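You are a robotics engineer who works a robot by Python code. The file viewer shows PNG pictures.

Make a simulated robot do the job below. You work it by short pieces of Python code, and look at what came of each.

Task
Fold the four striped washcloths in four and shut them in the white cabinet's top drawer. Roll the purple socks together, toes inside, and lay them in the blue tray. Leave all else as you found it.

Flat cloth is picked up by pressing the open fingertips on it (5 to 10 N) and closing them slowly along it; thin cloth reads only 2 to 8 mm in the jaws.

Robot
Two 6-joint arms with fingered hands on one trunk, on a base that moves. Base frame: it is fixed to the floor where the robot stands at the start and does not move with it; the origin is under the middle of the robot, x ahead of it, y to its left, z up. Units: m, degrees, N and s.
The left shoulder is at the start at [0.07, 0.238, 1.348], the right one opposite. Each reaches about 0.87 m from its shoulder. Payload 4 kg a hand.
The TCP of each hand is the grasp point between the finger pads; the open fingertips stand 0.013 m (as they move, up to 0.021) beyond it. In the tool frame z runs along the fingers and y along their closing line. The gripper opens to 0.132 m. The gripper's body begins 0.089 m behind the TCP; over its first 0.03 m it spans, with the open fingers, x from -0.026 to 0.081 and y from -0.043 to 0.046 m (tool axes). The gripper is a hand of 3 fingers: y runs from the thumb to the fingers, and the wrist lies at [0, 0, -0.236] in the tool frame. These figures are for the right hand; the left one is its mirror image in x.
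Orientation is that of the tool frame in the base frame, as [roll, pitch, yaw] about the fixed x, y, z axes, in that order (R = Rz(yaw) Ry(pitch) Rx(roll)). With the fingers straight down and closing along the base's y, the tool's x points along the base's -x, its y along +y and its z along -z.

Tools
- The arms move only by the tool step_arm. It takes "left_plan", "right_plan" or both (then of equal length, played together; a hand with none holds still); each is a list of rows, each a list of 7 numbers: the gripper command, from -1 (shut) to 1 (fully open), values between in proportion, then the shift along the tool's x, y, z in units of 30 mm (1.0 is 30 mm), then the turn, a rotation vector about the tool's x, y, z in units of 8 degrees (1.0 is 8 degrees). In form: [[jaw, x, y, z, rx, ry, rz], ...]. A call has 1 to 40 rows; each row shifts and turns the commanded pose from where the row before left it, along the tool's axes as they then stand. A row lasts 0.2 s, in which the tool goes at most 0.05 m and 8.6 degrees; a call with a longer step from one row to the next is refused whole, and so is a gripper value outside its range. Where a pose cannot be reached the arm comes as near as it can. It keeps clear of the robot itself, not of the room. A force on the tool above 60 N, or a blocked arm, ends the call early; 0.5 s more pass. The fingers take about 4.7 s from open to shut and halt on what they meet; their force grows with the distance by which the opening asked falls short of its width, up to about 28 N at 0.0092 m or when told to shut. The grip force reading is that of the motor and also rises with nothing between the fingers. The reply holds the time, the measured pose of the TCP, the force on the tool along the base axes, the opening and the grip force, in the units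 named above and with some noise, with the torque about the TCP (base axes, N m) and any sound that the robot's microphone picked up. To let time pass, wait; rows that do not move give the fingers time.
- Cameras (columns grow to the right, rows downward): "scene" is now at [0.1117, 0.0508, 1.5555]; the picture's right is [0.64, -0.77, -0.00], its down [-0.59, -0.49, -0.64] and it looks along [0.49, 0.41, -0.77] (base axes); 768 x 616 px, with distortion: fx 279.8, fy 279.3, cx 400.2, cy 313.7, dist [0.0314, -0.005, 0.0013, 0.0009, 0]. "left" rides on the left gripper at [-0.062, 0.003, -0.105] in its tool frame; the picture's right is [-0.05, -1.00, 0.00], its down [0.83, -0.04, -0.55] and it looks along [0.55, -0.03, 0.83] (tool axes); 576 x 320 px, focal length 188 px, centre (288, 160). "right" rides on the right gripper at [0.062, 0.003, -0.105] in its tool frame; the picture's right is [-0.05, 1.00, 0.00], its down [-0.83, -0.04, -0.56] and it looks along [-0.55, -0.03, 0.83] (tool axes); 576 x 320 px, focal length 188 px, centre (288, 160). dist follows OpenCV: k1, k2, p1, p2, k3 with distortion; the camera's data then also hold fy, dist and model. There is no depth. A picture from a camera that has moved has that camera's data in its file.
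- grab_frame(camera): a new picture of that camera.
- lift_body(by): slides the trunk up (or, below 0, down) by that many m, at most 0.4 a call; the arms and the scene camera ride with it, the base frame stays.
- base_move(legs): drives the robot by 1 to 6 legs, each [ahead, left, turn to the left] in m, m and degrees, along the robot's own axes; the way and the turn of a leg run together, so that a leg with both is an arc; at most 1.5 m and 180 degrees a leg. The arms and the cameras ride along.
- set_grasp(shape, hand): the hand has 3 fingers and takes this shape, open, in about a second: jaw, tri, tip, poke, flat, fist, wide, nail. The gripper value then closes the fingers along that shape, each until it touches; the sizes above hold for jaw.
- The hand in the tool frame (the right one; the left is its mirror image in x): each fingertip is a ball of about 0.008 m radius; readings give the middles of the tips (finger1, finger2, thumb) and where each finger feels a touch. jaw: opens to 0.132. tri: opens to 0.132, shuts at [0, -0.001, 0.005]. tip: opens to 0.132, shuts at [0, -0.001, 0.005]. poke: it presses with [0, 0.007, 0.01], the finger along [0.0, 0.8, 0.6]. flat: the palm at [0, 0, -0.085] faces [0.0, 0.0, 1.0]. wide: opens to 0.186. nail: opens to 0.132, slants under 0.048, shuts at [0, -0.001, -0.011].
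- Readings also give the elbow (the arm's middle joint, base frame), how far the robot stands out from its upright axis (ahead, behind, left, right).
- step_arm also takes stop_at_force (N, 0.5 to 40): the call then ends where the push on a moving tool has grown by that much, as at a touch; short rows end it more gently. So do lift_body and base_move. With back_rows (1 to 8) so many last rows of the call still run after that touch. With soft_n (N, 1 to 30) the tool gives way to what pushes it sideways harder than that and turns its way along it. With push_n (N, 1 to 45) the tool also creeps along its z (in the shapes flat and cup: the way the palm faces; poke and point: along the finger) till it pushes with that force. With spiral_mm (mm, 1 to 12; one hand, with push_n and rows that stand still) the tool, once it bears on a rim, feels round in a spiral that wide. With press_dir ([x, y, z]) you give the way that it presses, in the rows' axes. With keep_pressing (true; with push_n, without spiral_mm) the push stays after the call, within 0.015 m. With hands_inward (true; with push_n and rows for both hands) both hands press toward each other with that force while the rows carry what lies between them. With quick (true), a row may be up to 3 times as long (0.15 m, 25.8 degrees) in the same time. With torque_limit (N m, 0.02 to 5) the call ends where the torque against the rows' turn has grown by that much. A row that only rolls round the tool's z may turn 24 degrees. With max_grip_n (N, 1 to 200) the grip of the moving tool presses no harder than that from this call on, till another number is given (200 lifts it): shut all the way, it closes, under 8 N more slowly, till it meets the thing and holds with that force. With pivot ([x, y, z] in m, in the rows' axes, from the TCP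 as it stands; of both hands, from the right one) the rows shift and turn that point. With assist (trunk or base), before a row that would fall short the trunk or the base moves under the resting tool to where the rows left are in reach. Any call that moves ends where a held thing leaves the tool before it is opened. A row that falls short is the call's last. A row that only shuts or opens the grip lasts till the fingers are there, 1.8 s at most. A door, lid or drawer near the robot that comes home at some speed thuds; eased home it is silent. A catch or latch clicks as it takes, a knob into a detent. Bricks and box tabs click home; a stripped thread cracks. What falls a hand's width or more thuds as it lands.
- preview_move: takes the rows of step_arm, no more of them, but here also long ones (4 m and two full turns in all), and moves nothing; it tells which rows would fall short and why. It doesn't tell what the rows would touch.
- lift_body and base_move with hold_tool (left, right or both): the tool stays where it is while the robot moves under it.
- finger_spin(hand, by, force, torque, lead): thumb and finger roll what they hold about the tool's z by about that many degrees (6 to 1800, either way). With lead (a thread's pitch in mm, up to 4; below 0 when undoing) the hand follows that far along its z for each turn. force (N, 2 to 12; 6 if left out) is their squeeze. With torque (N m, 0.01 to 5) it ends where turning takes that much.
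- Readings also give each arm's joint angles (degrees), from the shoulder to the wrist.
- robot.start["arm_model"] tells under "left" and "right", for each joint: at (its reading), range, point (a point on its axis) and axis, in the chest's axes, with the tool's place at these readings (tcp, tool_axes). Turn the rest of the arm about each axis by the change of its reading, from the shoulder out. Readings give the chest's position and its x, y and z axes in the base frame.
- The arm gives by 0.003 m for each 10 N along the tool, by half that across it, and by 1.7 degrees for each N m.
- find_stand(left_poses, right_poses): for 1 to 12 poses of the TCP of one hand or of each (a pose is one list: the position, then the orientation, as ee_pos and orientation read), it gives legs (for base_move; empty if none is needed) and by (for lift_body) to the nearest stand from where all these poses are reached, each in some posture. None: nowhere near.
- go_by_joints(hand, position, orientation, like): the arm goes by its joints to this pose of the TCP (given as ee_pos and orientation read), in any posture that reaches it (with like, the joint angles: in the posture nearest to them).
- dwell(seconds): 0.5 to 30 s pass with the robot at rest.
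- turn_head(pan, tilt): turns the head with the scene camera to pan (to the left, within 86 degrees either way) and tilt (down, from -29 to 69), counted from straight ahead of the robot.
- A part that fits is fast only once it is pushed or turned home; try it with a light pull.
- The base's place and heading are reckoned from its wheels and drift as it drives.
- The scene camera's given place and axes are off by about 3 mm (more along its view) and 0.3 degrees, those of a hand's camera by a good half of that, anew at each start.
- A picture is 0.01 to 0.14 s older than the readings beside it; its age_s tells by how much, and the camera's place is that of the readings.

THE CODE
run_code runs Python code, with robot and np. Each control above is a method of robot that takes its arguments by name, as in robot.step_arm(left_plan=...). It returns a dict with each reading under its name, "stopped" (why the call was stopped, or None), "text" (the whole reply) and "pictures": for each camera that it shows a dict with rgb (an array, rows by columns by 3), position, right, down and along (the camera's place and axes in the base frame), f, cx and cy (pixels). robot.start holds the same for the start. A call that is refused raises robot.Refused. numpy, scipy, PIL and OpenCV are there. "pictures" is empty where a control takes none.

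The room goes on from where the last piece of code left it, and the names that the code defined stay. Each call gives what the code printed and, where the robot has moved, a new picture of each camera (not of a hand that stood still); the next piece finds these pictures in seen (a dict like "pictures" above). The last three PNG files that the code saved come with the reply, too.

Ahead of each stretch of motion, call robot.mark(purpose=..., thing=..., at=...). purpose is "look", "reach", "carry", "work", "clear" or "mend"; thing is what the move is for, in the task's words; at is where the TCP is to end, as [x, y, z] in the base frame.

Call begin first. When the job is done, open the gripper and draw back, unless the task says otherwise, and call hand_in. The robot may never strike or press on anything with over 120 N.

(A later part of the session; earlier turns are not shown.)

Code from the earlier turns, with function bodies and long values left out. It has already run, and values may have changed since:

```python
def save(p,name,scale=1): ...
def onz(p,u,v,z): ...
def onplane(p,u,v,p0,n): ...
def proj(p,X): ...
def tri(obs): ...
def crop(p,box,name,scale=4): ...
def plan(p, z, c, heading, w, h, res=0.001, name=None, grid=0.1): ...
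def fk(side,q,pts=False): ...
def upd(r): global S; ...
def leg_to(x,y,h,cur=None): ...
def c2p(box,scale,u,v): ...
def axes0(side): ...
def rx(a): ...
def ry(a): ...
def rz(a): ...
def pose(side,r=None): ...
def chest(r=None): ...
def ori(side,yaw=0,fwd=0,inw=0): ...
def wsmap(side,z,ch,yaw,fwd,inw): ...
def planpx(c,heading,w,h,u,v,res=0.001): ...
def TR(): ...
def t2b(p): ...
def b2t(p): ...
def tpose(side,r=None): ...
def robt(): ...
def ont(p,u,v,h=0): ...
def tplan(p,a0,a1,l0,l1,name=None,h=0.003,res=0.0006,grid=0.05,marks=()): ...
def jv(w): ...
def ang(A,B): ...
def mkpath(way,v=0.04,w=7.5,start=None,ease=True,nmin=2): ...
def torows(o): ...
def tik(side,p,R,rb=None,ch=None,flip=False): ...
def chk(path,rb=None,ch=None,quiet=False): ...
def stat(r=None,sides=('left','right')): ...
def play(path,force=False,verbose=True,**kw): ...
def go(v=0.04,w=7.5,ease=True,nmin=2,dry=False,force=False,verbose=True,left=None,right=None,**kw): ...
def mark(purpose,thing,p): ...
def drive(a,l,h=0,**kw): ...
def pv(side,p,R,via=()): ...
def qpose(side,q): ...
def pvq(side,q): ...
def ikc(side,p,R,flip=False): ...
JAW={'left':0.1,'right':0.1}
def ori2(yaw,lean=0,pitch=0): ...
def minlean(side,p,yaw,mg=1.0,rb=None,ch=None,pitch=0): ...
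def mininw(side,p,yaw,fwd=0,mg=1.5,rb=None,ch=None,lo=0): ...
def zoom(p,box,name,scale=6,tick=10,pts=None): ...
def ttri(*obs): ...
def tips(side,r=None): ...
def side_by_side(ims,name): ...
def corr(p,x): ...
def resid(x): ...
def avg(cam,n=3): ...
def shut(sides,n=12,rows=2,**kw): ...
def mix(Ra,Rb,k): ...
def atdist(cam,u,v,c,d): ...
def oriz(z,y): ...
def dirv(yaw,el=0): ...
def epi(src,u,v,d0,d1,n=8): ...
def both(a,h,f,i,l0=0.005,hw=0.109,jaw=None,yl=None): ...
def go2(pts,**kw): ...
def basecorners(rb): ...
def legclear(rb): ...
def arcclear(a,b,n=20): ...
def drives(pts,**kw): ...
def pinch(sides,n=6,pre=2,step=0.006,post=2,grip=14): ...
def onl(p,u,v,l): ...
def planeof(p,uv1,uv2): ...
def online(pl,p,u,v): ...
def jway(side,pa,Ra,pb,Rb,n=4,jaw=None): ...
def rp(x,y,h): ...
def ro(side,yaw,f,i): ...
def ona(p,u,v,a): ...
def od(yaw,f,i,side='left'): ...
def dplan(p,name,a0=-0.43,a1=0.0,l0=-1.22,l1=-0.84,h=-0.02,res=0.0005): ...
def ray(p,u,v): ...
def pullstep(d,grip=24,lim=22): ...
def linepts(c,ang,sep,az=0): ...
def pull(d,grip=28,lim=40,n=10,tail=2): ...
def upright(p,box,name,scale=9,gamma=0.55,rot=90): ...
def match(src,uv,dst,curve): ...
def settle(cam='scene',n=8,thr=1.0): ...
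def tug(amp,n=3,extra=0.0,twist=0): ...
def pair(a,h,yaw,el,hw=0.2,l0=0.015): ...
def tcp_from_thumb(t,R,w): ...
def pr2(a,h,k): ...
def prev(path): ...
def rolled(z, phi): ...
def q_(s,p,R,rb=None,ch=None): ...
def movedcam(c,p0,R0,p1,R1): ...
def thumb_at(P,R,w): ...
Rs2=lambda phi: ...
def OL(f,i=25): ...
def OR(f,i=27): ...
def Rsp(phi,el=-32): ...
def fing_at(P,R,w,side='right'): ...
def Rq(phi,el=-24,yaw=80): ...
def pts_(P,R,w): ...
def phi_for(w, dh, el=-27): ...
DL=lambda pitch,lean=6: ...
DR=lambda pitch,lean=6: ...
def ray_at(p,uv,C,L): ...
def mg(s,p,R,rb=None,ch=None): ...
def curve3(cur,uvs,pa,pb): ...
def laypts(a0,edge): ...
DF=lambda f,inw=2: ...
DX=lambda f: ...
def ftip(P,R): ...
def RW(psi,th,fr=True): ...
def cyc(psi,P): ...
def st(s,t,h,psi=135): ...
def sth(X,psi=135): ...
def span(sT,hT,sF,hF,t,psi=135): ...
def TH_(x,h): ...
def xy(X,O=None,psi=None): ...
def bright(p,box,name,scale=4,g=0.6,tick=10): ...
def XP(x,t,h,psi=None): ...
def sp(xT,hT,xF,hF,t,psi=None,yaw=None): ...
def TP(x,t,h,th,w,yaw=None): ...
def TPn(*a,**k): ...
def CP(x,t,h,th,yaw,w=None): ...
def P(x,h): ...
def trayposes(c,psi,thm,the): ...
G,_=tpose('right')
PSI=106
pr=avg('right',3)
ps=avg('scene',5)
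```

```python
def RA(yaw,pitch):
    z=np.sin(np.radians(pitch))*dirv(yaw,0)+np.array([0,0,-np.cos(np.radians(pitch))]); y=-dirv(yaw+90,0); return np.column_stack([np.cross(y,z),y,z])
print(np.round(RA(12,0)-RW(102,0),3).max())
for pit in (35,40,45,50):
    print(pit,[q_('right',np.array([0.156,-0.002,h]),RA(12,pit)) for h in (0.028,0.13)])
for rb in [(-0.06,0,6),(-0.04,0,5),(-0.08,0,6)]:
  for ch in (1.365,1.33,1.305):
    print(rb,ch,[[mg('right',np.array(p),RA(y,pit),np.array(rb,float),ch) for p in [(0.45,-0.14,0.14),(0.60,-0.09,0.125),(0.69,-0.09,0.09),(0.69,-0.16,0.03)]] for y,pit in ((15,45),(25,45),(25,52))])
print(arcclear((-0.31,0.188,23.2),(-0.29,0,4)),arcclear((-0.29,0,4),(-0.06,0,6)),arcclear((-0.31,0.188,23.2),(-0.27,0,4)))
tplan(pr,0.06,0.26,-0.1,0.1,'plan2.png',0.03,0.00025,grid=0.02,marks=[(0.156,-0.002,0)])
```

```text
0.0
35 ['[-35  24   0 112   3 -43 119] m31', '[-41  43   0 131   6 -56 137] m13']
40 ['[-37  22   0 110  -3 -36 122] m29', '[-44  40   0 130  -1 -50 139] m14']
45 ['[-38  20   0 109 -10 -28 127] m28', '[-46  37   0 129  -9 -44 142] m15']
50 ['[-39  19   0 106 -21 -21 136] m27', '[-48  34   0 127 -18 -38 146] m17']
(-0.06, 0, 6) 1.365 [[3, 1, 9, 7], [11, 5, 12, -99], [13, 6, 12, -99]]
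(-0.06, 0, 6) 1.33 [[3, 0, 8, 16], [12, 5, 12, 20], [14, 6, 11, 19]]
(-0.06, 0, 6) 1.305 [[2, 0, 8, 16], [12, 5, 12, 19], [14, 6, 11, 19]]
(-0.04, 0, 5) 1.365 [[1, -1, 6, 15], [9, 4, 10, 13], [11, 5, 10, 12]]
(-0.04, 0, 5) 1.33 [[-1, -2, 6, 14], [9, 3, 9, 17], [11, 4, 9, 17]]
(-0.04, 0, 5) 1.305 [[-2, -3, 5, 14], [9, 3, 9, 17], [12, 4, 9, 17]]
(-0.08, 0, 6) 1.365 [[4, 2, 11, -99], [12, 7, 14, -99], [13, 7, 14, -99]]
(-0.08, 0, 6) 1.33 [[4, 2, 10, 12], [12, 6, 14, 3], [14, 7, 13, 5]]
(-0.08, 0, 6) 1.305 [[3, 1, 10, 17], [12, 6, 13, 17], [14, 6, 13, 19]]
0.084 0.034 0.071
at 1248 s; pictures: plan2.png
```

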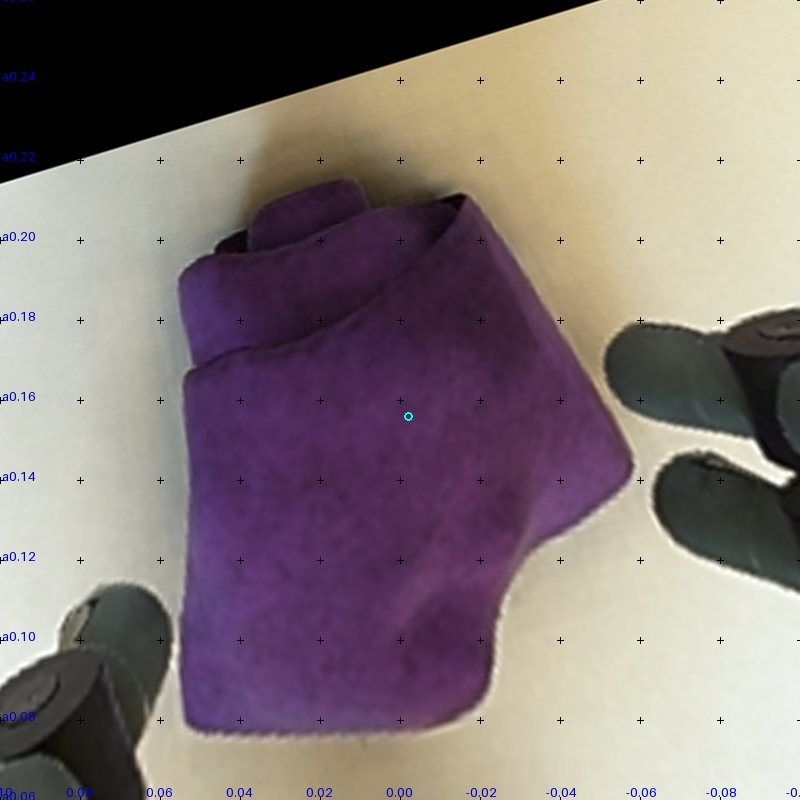

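```python
Rg=RA(16,44); pg=np.array([0.153,0.004,0.028])
mark('reach','purple socks',pg)
go(right=[((0.152,0.005,0.088),RA(18,24),0.106),(pg+[-0.002,0,0.045],Rg,0.128)],v=0.01,w=5)
print(tips('right'))
pr=avg('right',3); bright(pr,(140,20,440,260),'rz.png',scale=3)
ps=avg('scene',5); tplan(ps,0.04,0.28,-0.14,0.14,'plan.png',0.025,0.0003,grid=0.02,marks=[pg+0.072*dirv(106,0),pg-0.072*dirv(106,0)])
```

```text
right rows 11 min margin 18.9 at row 1 [-13.  30.   0. 114.  29. -96. 105.] end q [-42.  28.   0. 119.  -5. -34. 127.] max joint step 7 min elbow h 0.31
right err mm [-0.1  0.1  0.5] deg 0.4
right p [0.151 0.004 0.074] F [-1.1 -0.2 -0.1] w 0.1285 grip 0.1 tip h [0.069 0.053 0.063]
t 1251.3 chest 1.365 stopped None ["right joints allow a turn about the tool's z of: [40.0, -300.0]", 'stops so far: 1']
[[ 0.183 -0.061  0.077]
 [ 0.166 -0.066  0.061]
 [ 0.134  0.075  0.071]]
at 1251 s; pictures: scene, right, rz.png, plan.png
```

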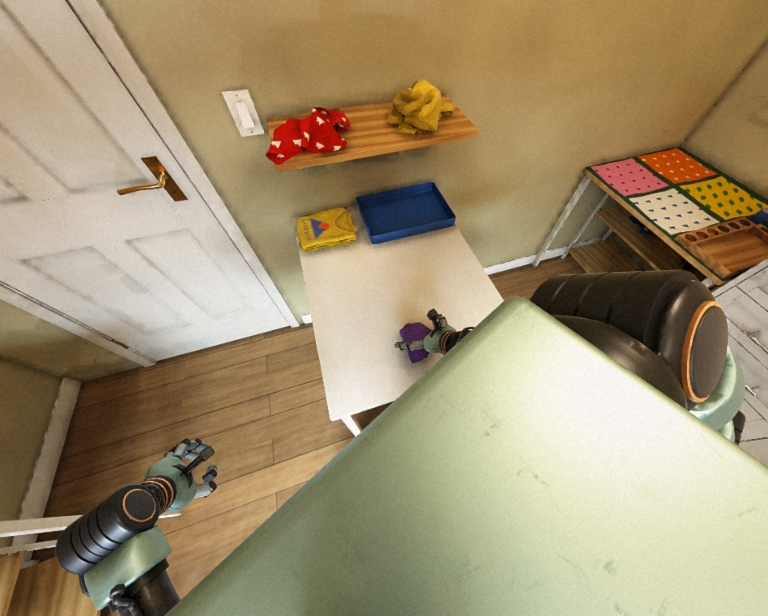

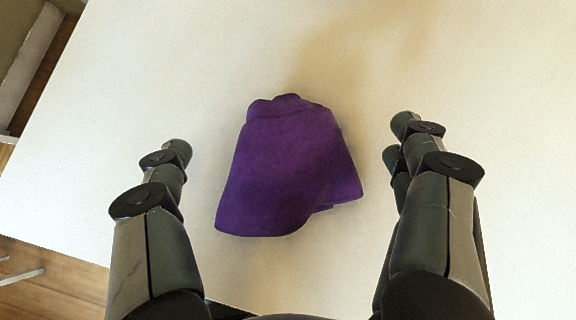

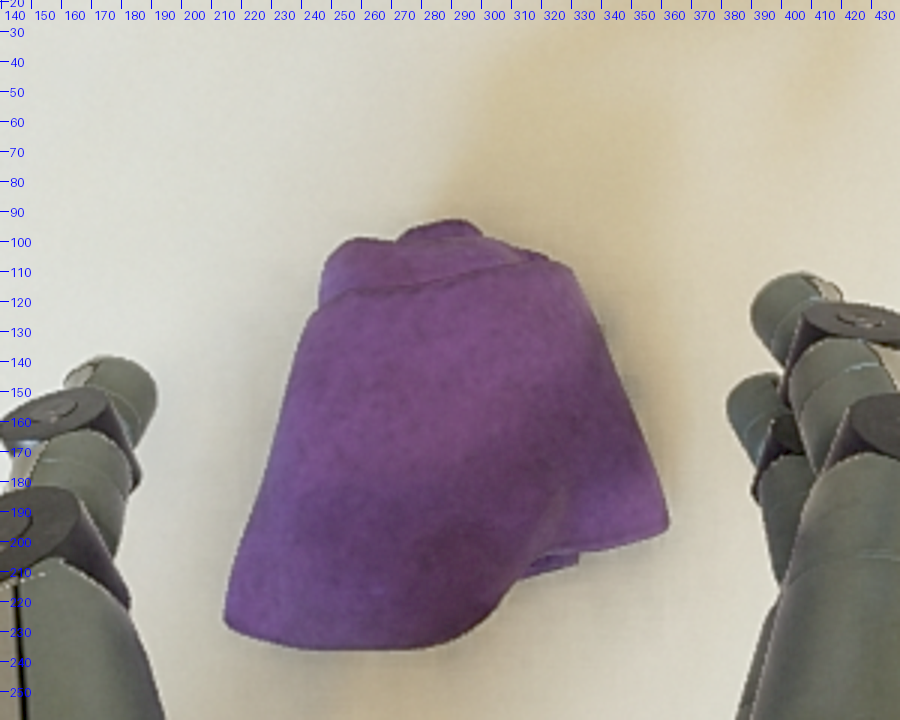

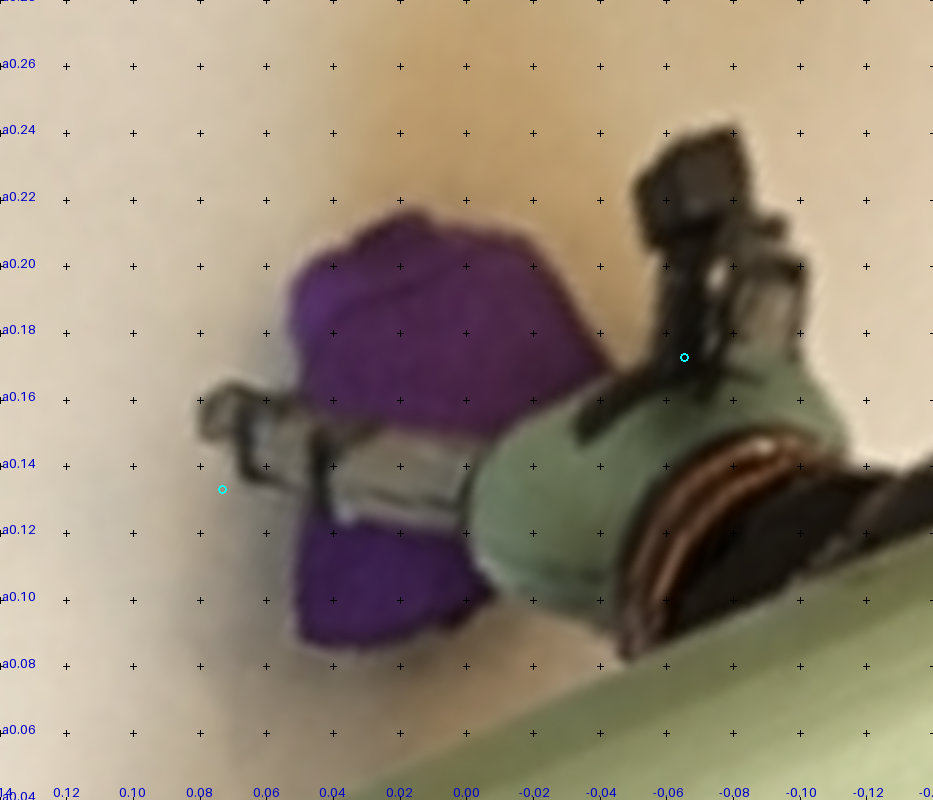

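```python
pg=np.array([0.154,0.004,0.028])
go(right=[(pg+[0,0,0.012],Rg,0.124),(pg,Rg,0.112),(pg,Rg,0.085),(pg,Rg,0.05)],v=0.008,w=4)
print(tips('right'))
pr=avg('right',3); bright(pr,(140,20,440,300),'rz.png',scale=3)
ps=avg('scene',5); bright(ps,(385,305,465,385),'sz.png',scale=11)
```

```text
right rows 18 min margin 23.9 at row 1 [-42.  27.   0. 118.  -4. -34. 126.] end q [-38.  22.   0. 109.  -4. -28. 120.] max joint step 2 min elbow h 0.34
right err mm [0.2 0.1 0.1] deg 0.3
right p [0.154 0.004 0.028] F [-1.1 -0.2  0. ] w 0.0493 grip 0.0 tip h [0.025 0.007 0.018]
t 1257.6 chest 1.365 stopped None ['left_mean force: [-0.39, -0.14, 0.66]', 'right_mean force: [0.31, -1.12, 0.02]', "right joints allow a turn about the tool's z of: [50.0, -290.0]", 'stops so far: 1']
[[ 0.175 -0.023  0.033]
 [ 0.159 -0.029  0.015]
 [ 0.147  0.037  0.026]]
at 1258 s; pictures: scene, right, rz.png, sz.png
```

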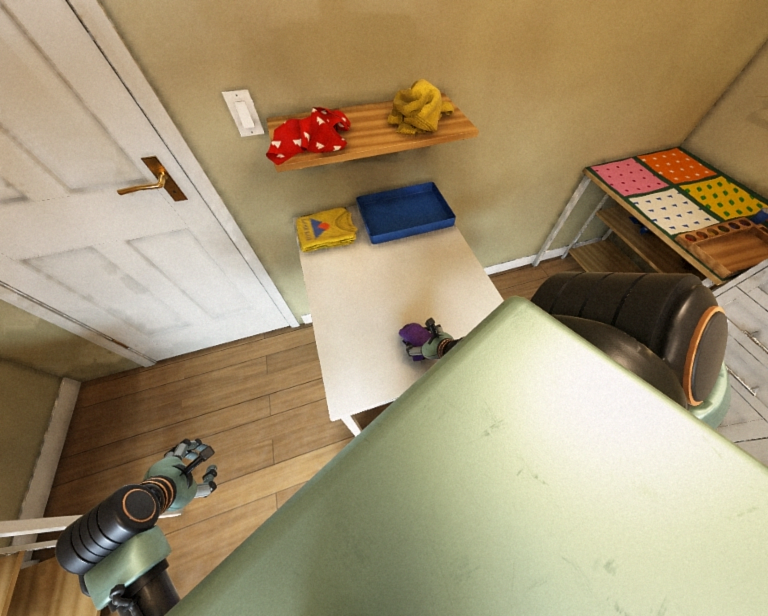

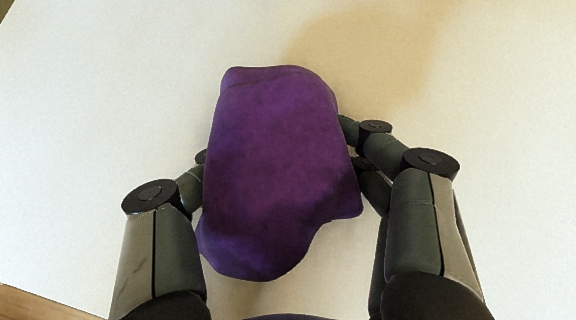

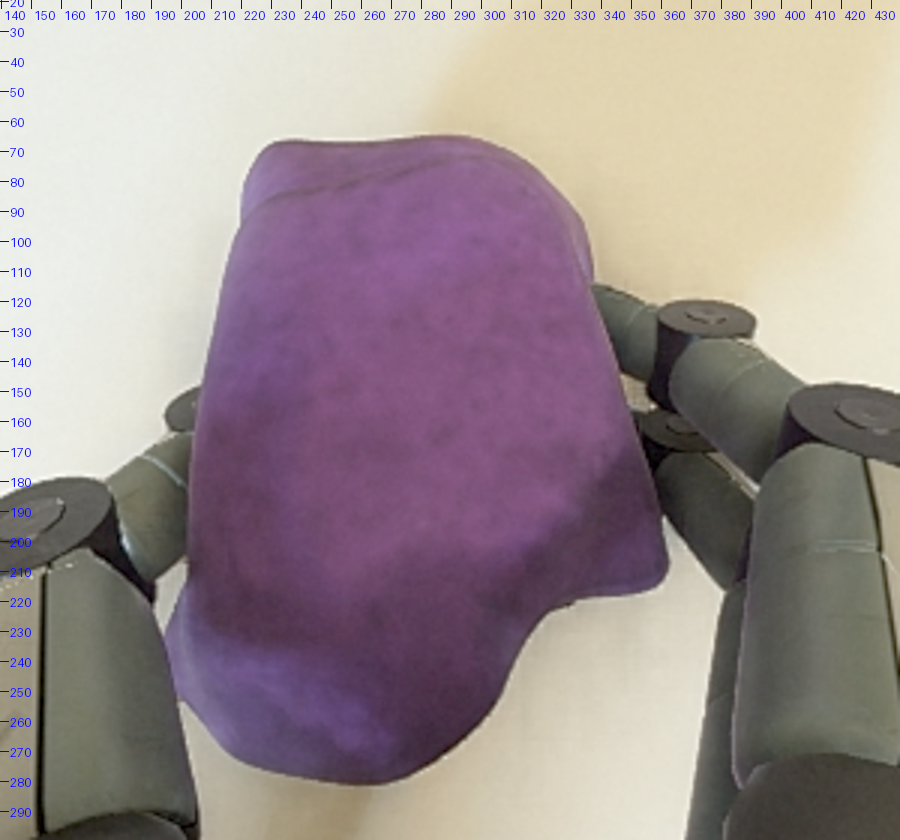

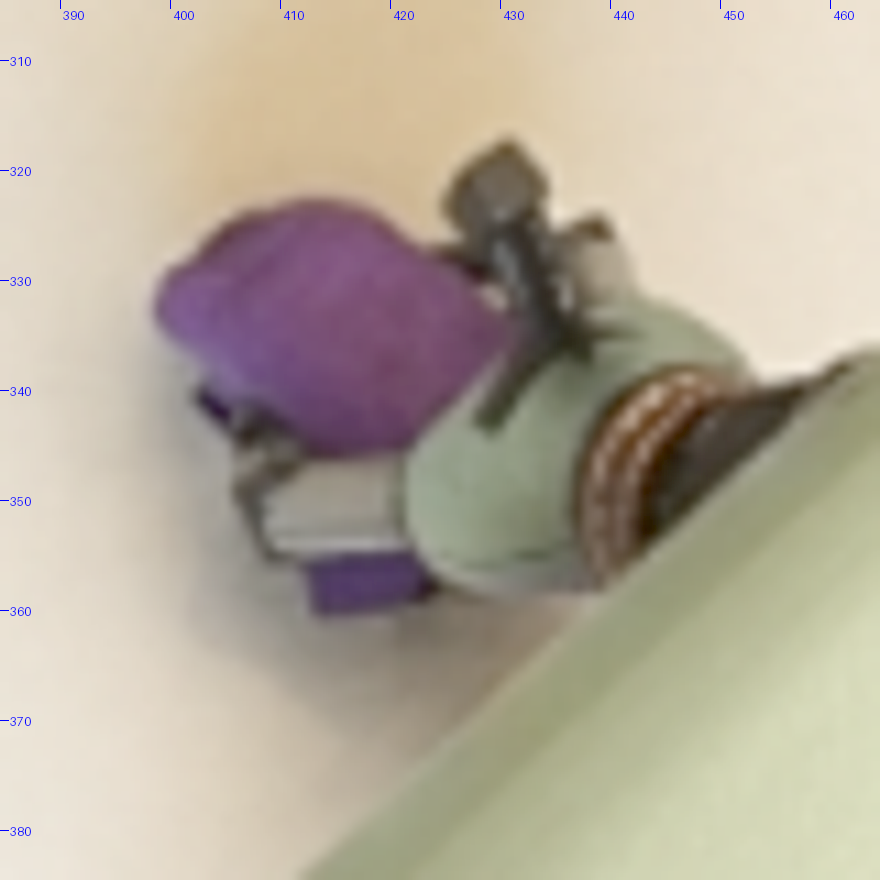

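```python
go(right=[(pg+[0,0,0.001],Rg,0.026)],v=0.008,w=4,max_grip_n=5)
print(tips('right'))
pr=avg('right',3); bright(pr,(140,20,440,300),'rz.png',scale=3)
ps=avg('scene',5); bright(ps,(385,305,465,385),'sz.png',scale=11)
```

```text
right rows 6 min margin 27.5 at row 6 [-38.  22.   0. 109.  -4. -28. 120.] end q [-38.  22.   0. 109.  -4. -28. 120.] max joint step 0 min elbow h 0.34
right err mm [-0.3  0.4 -0.2] deg 0.3
right p [0.154 0.004 0.029] F [-1.1 -0.3  0. ] w 0.0308 grip 4.8 tip h [0.027 0.009 0.018]
t 1259.5 chest 1.365 stopped None ["right joints allow a turn about the tool's z of: [50.0, -290.0]", 'stops so far: 1']
[[ 0.169 -0.013  0.035]
 [ 0.154 -0.018  0.017]
 [ 0.149  0.024  0.026]]
at 1260 s; pictures: scene, right, rz.png, sz.png
```

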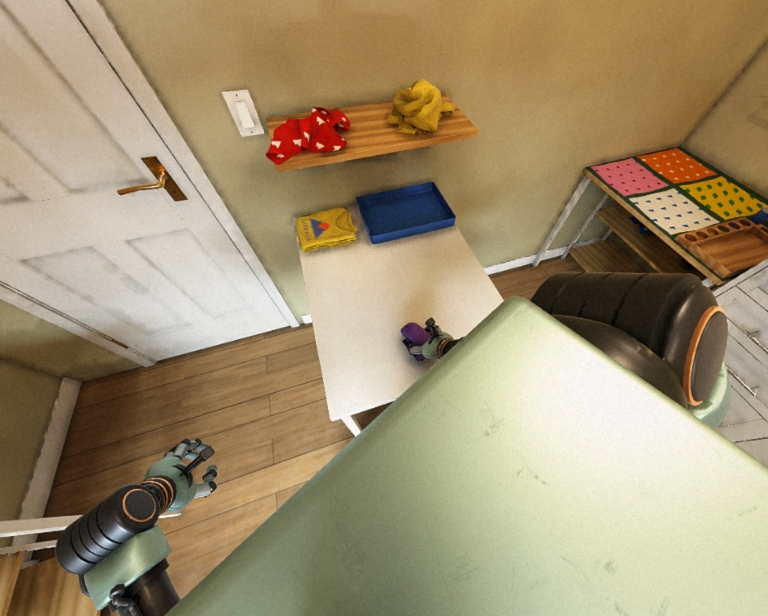

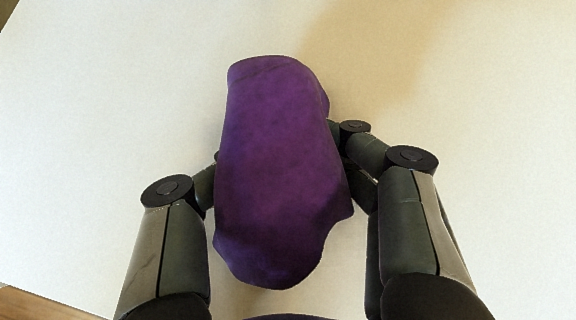

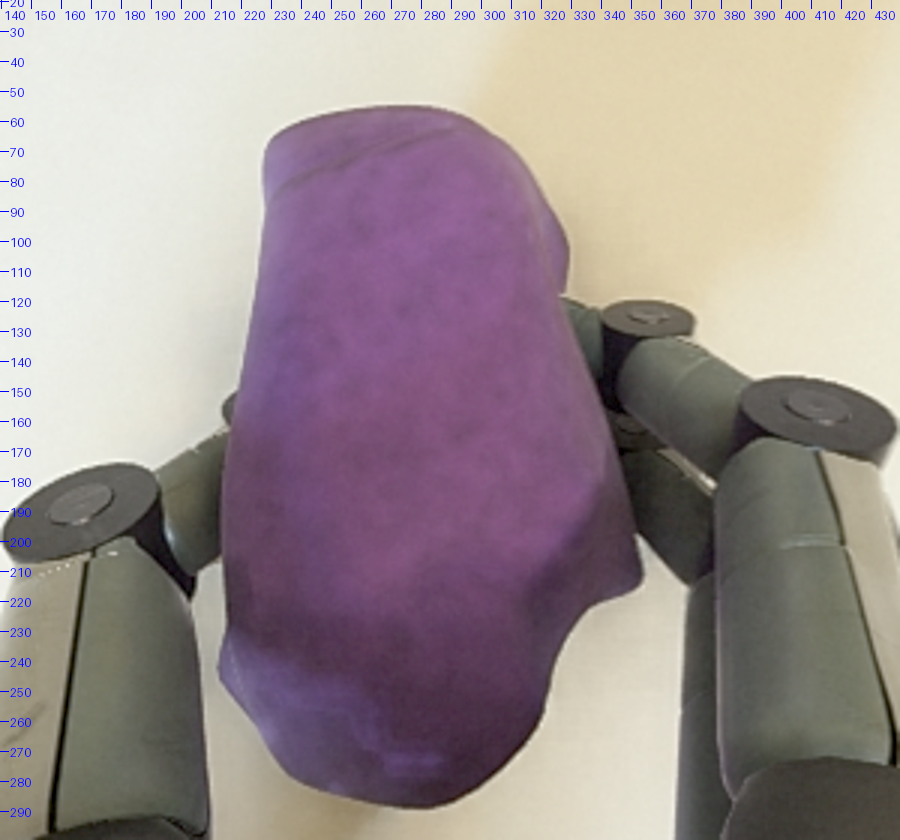

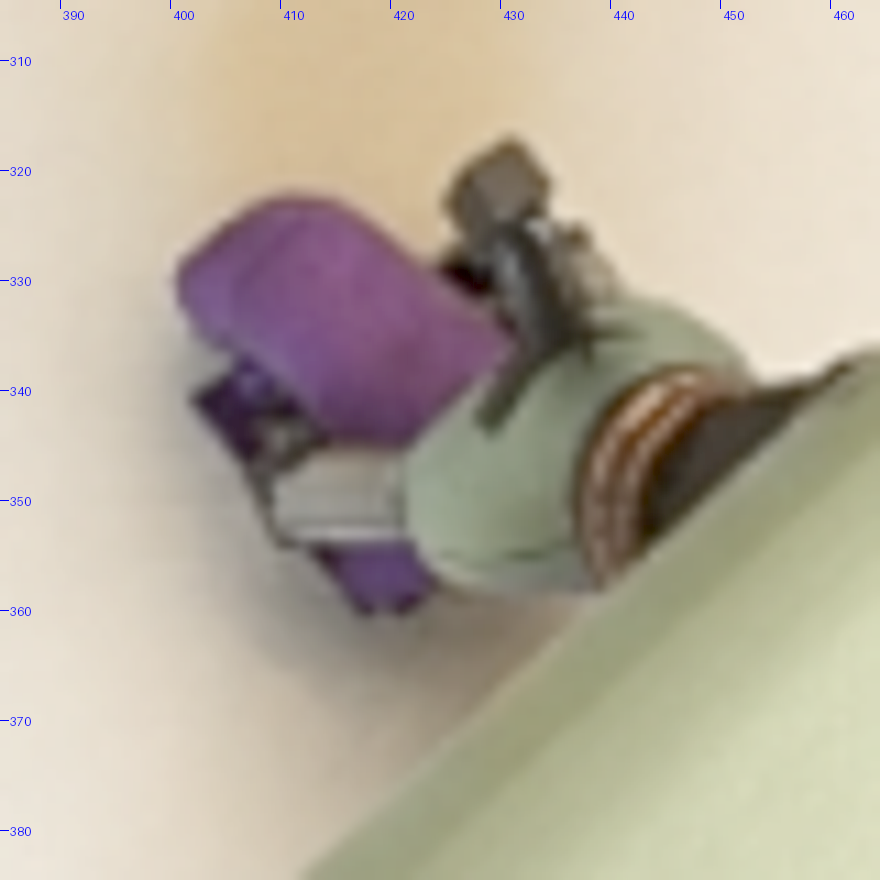

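```python
JAW['right']=0.02
pl,Rl=tpose('left')
mark('carry','purple socks',(0.69,-0.15,0.035))
go(right=[(pg+[0,0,0.025],Rg,0.02),(pg+[0.005,0.015,0.08],RA(19,45),0.02),((0.205,0.175,0.17),RA(42,47),0.02)],
   left=[(pl+[0,0,0.012],Rl,None),(pl+[0,0,0.04],Rl,None),(pl+[0,0,0.115],Rl,None)],v=[0.007,0.012,0.022],w=4,max_grip_n=6)
print(tips('right'))
pr=avg('right',3); bright(pr,(140,20,440,300),'rz.png',scale=3)
ps=avg('scene',5); bright(ps,(300,260,420,380),'sz.png',scale=8)
```

```text
left rows 19 min margin 11.1 at row 19 [  -7.    6.    0.  133.   12. -101.    6.] end q [  -7.    6.    0.  133.   12. -101.    6.] max joint step 2 min elbow h 0.27
right rows 19 min margin 16.4 at row 14 [-36.  32.   0. 128.  13. -42. 107.] end q [-19.  11.   0. 124.  21. -59.  76.] max joint step 8 min elbow h 0.28
left err mm [ 0.3  0.5 -0.5] deg 0.0
right err mm [ 0.  -0.7 -1.4] deg 0.2
left p [-0.002  0.559  0.215] F [-0.3  0.7  0.7] w 0.0291 grip 0.0 tip h [0.213 0.21  0.194]
right p [0.205 0.174 0.169] F [-0.7 -0.3 -0.8] w 0.0179 grip 0.6 tip h [0.166 0.147 0.159]
t 1264.8 chest 1.365 stopped None ["left joints allow a turn about the tool's z of: [170.0, -160.0]", "right joints allow a turn about the tool's z of: [90.0, -240.0]", 'stops so far: 1']
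[[0.225 0.17  0.174]
 [0.214 0.158 0.155]
 [0.195 0.19  0.167]]
at 1266 s; pictures: scene, right, left, rz.png, sz.png
```

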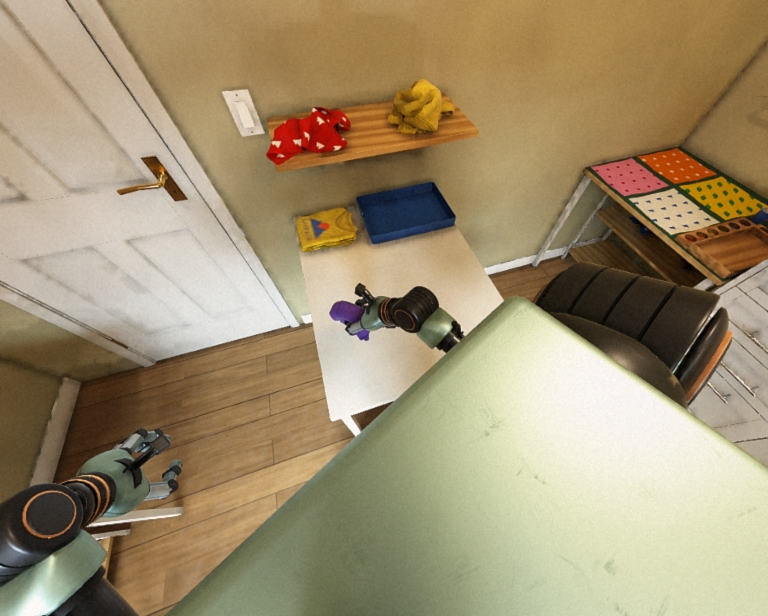

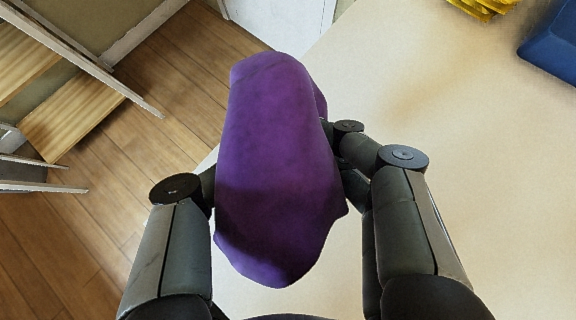

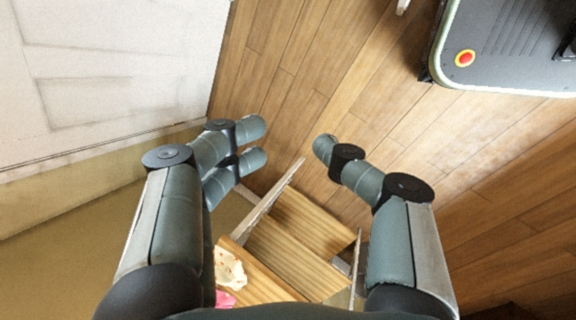

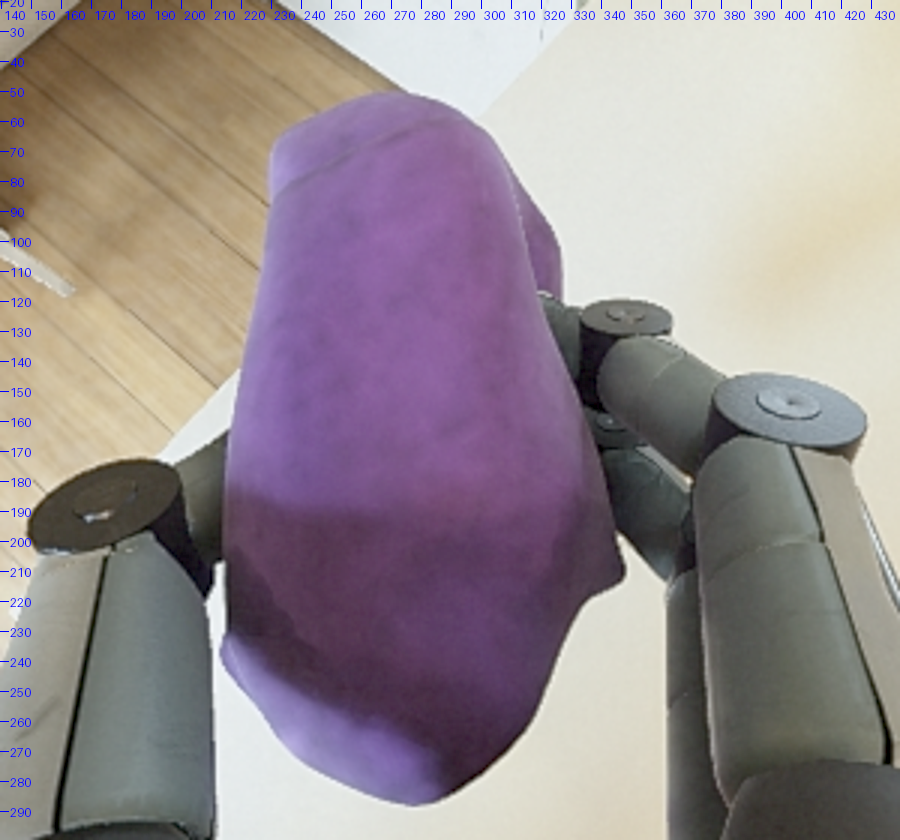

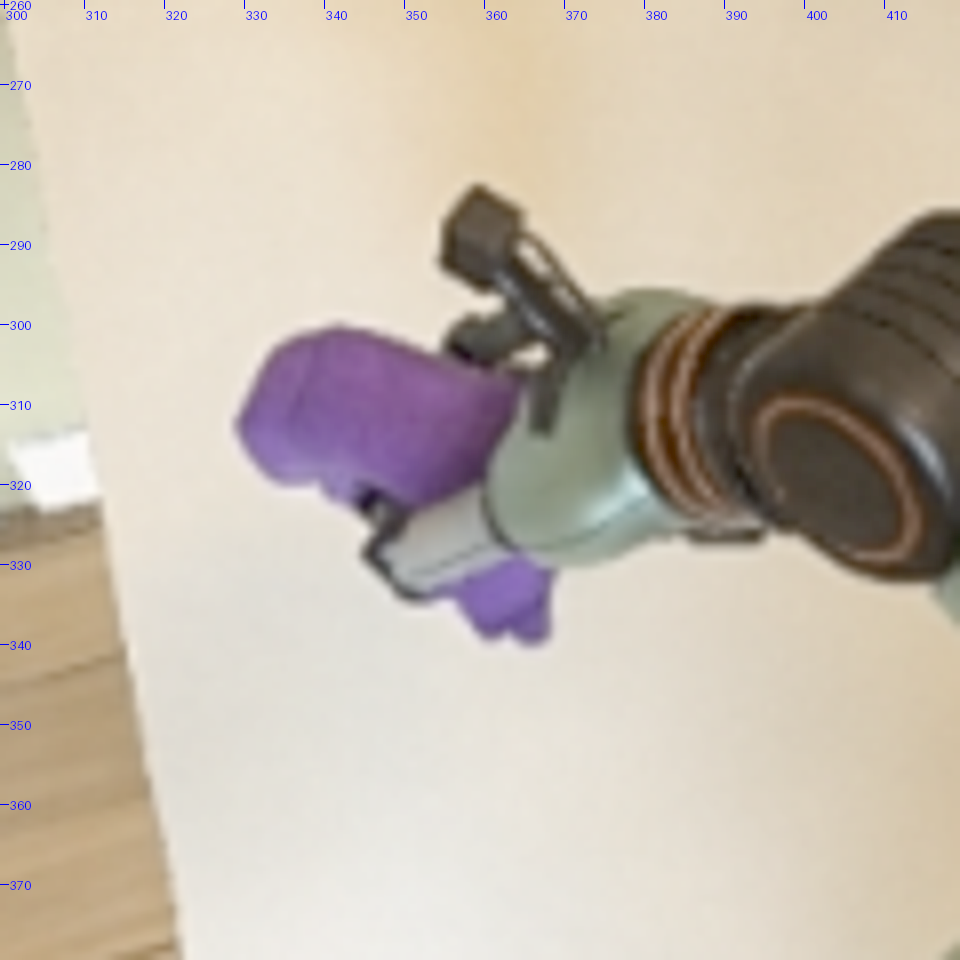

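```python
p,R=tpose('right')
mark('carry','purple socks',(0.43,-0.16,0.125))
go(right=[(p,R,0.013)],max_grip_n=5)
r=upd(robot.lift_body(by=-0.045)); stat(r,['right'])
r=drives([(-0.29,0,4),(-0.06,0,6)]); stat(r,['right','left'])
ps=avg('scene',5); pr=avg('right',3)
tplan(ps,0.3,0.9,-0.4,0.35,'plan.png',0.043,0.0008,grid=0.05)
```

```text
right rows 4 min margin 19.9 at row 1 [-19.  11.   0. 124.  21. -58.  76.] end q [-19.  11.   0. 124.  21. -58.  76.] max joint step 0 min elbow h 0.28
right err mm [ 0.1 -0.   0.1] deg 0.0
right p [0.205 0.174 0.169] F [-0.7 -0.1 -0.5] w 0.0176 grip 5.1 tip h [0.166 0.149 0.157]
t 1267.7 chest 1.365 stopped None ['left_mean force: [-0.6, -0.42, 0.76]', 'right_mean force: [0.27, -0.72, -0.63]', "right joints allow a turn about the tool's z of: [90.0, -240.0]", 'stops so far: 1']
right p [0.205 0.174 0.124] F [-0.6 -0.4 -0.3] w 0.0174 grip 5.1 tip h [0.122 0.105 0.113]
t 1269.0 chest 1.320 stopped None ['stops so far: 1']
robot at [-0.057  0.002  6.5  ] None
right p [ 0.427 -0.16   0.124] F [-1.1  0.  -0.4] w 0.0176 grip 5.7 tip h [0.121 0.104 0.113]
left p [0.341 0.269 0.17 ] F [-0.3  0.5  0.4] w 0.0291 grip 0.1 tip h [0.168 0.166 0.149]
t 1272.5 chest 1.320 stopped None ['stops so far: 1']
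at 1273 s; pictures: scene, right, left, plan.png
```

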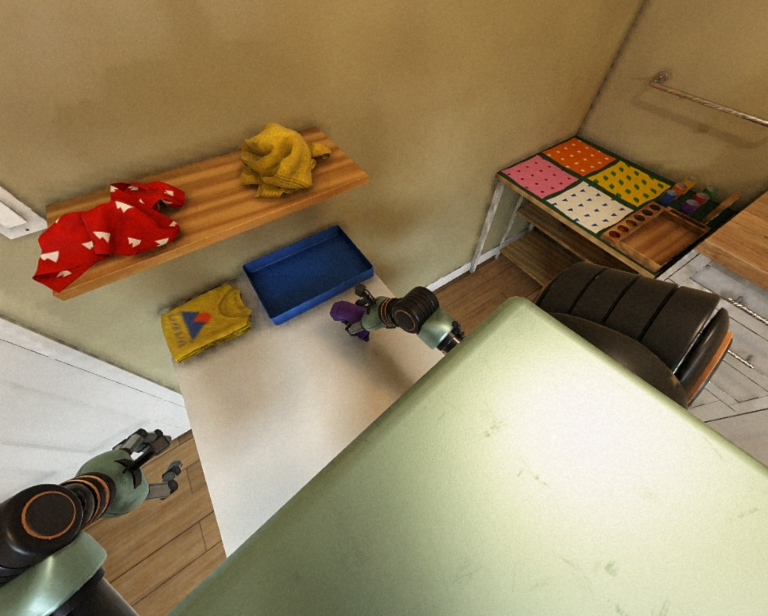

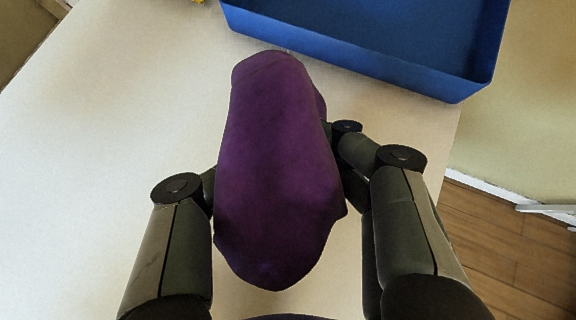

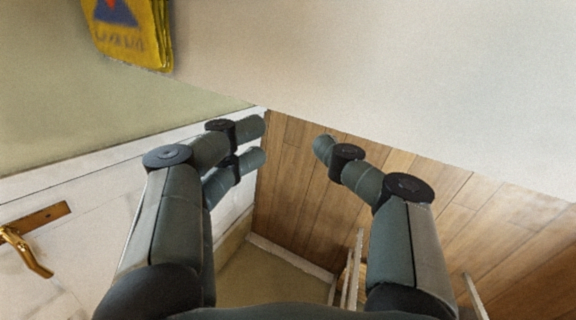

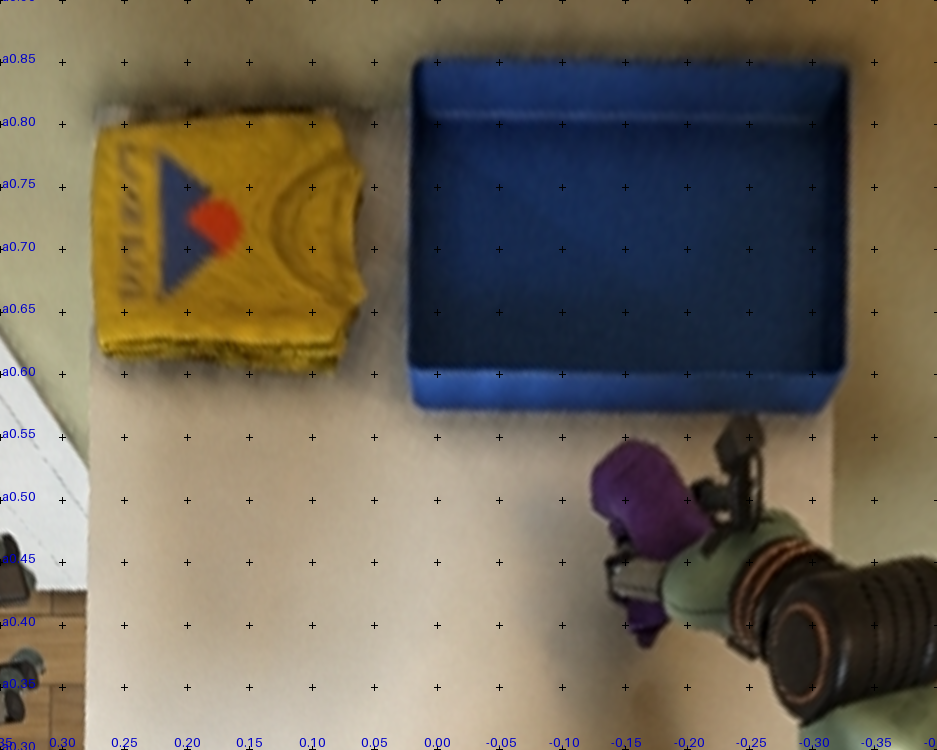

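```python
Rt=RA(25,49)
W=[((0.60,-0.115,0.128),RA(25,48),None),((0.668,-0.096,0.116),Rt,None),((0.684,-0.102,0.092),Rt,None),((0.697,-0.130,0.060),Rt,None),((0.712,-0.162,0.035),Rt,None)]
print([mg('right',np.array(w[0]),w[1]) for w in W])
mark('carry','purple socks',W[-1][0])
go(right=W[:2],v=0.022,w=4)
ps=avg('scene',5); pr=avg('right',3)
bright(ps,(220,150,420,340),'sz.png',scale=5)
```

```text
[11, 11, 13, 17, 17]
right rows 14 min margin 10.1 at row 11 [ 16.   1.   0.  87.  17. -57.  68.] end q [ 23.  -0.   0.  74.  17. -51.  66.] max joint step 6 min elbow h 0.22
right err mm [-0.4  0.2 -0.2] deg 0.3
right p [ 0.668 -0.096  0.116] F [-0.8  0.1 -0.6] w 0.0176 grip 4.7 tip h [0.114 0.096 0.104]
t 1275.8 chest 1.320 stopped None ["right joints allow a turn about the tool's z of: [100.0, -230.0]", 'stops so far: 1']
at 1277 s; pictures: scene, right, sz.png
```

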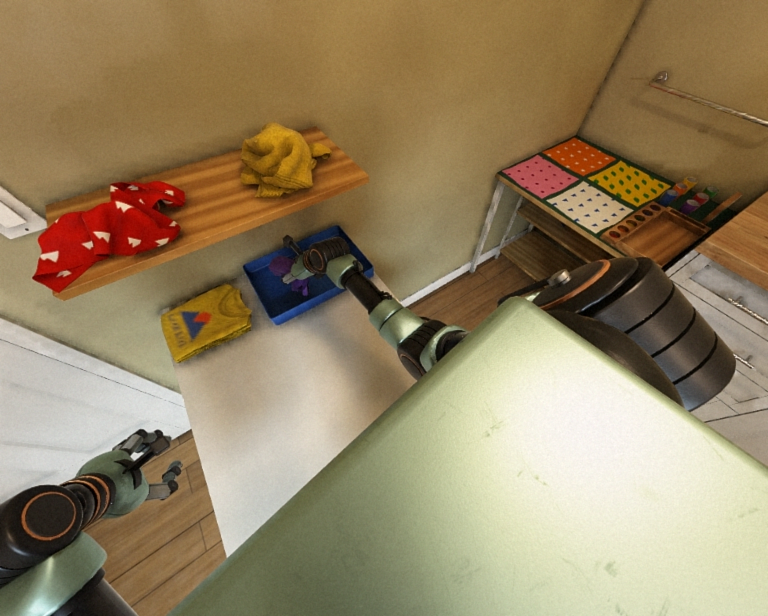

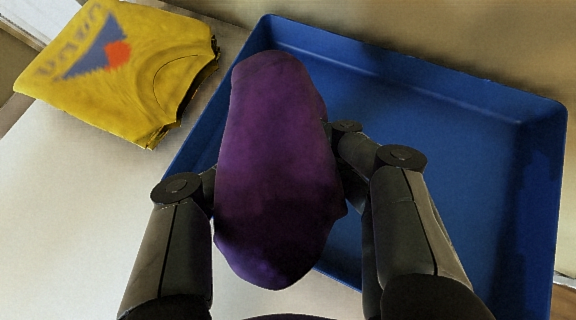

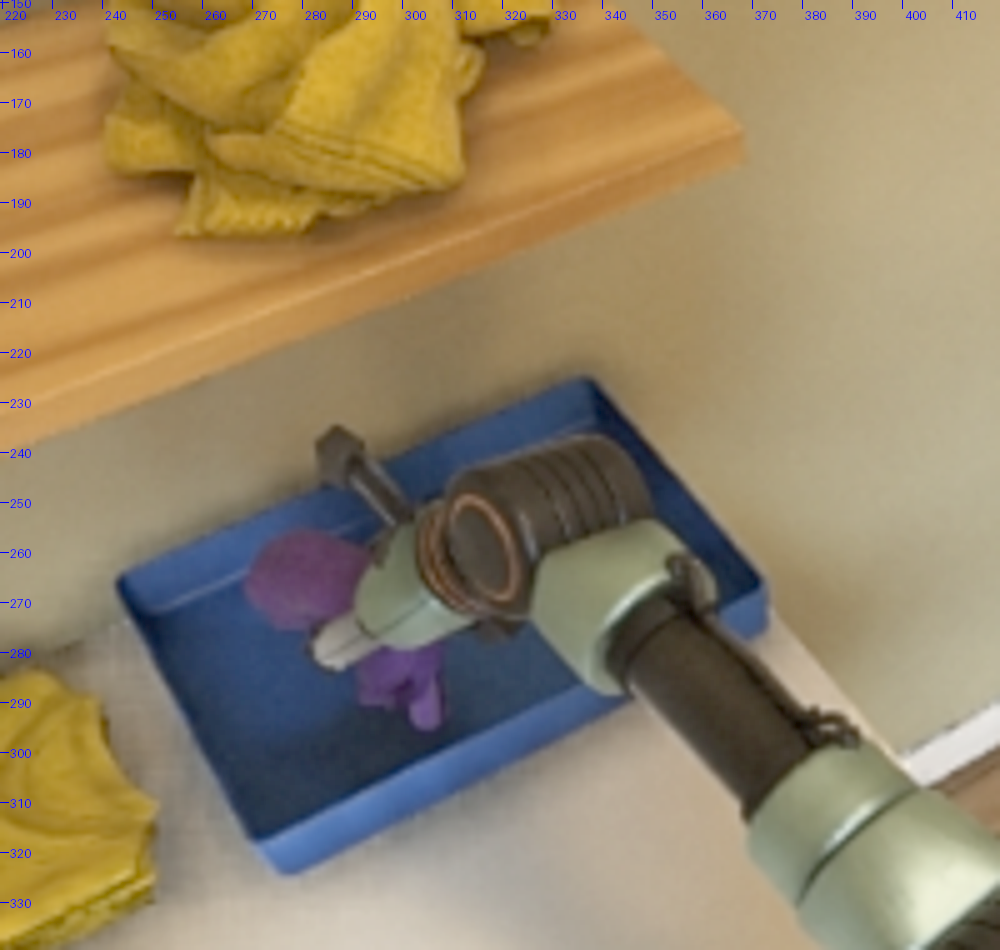

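```python
W2=[((0.684,-0.098,0.098),Rt,None),((0.694,-0.122,0.070),Rt,None),((0.706,-0.152,0.046),Rt,None),((0.713,-0.170,0.036),RA(25,48),None)]
mark('carry','purple socks',W2[-1][0])
go(right=W2,v=0.008,w=3)
print(tips('right'))
ps=avg('scene',8); pr=avg('right',3)
bright(ps,(255,220,385,325),'sz.png',scale=8,g=0.45)
bright(pr,(140,20,440,300),'rz.png',scale=3,g=0.45)
```

```text
right rows 18 min margin 11.1 at row 1 [ 24.  -0.   0.  73.  18. -51.  66.] end q [ 38.   7.   0.  36.  40. -33.  43.] max joint step 3 min elbow h 0.26
right err mm [ 0.5  0.3 -0.1] deg 0.3
right p [ 0.714 -0.17   0.036] F [-1.   0.5 -0.3] w 0.0176 grip 4.8 tip h [0.033 0.016 0.025]
t 1281.1 chest 1.320 stopped None ["right joints allow a turn about the tool's z of: [120.0, -210.0]", 'stops so far: 1']
[[ 0.73  -0.18   0.041]
 [ 0.717 -0.185  0.024]
 [ 0.709 -0.153  0.032]]
at 1281 s; pictures: scene, right, sz.png, rz.png
```

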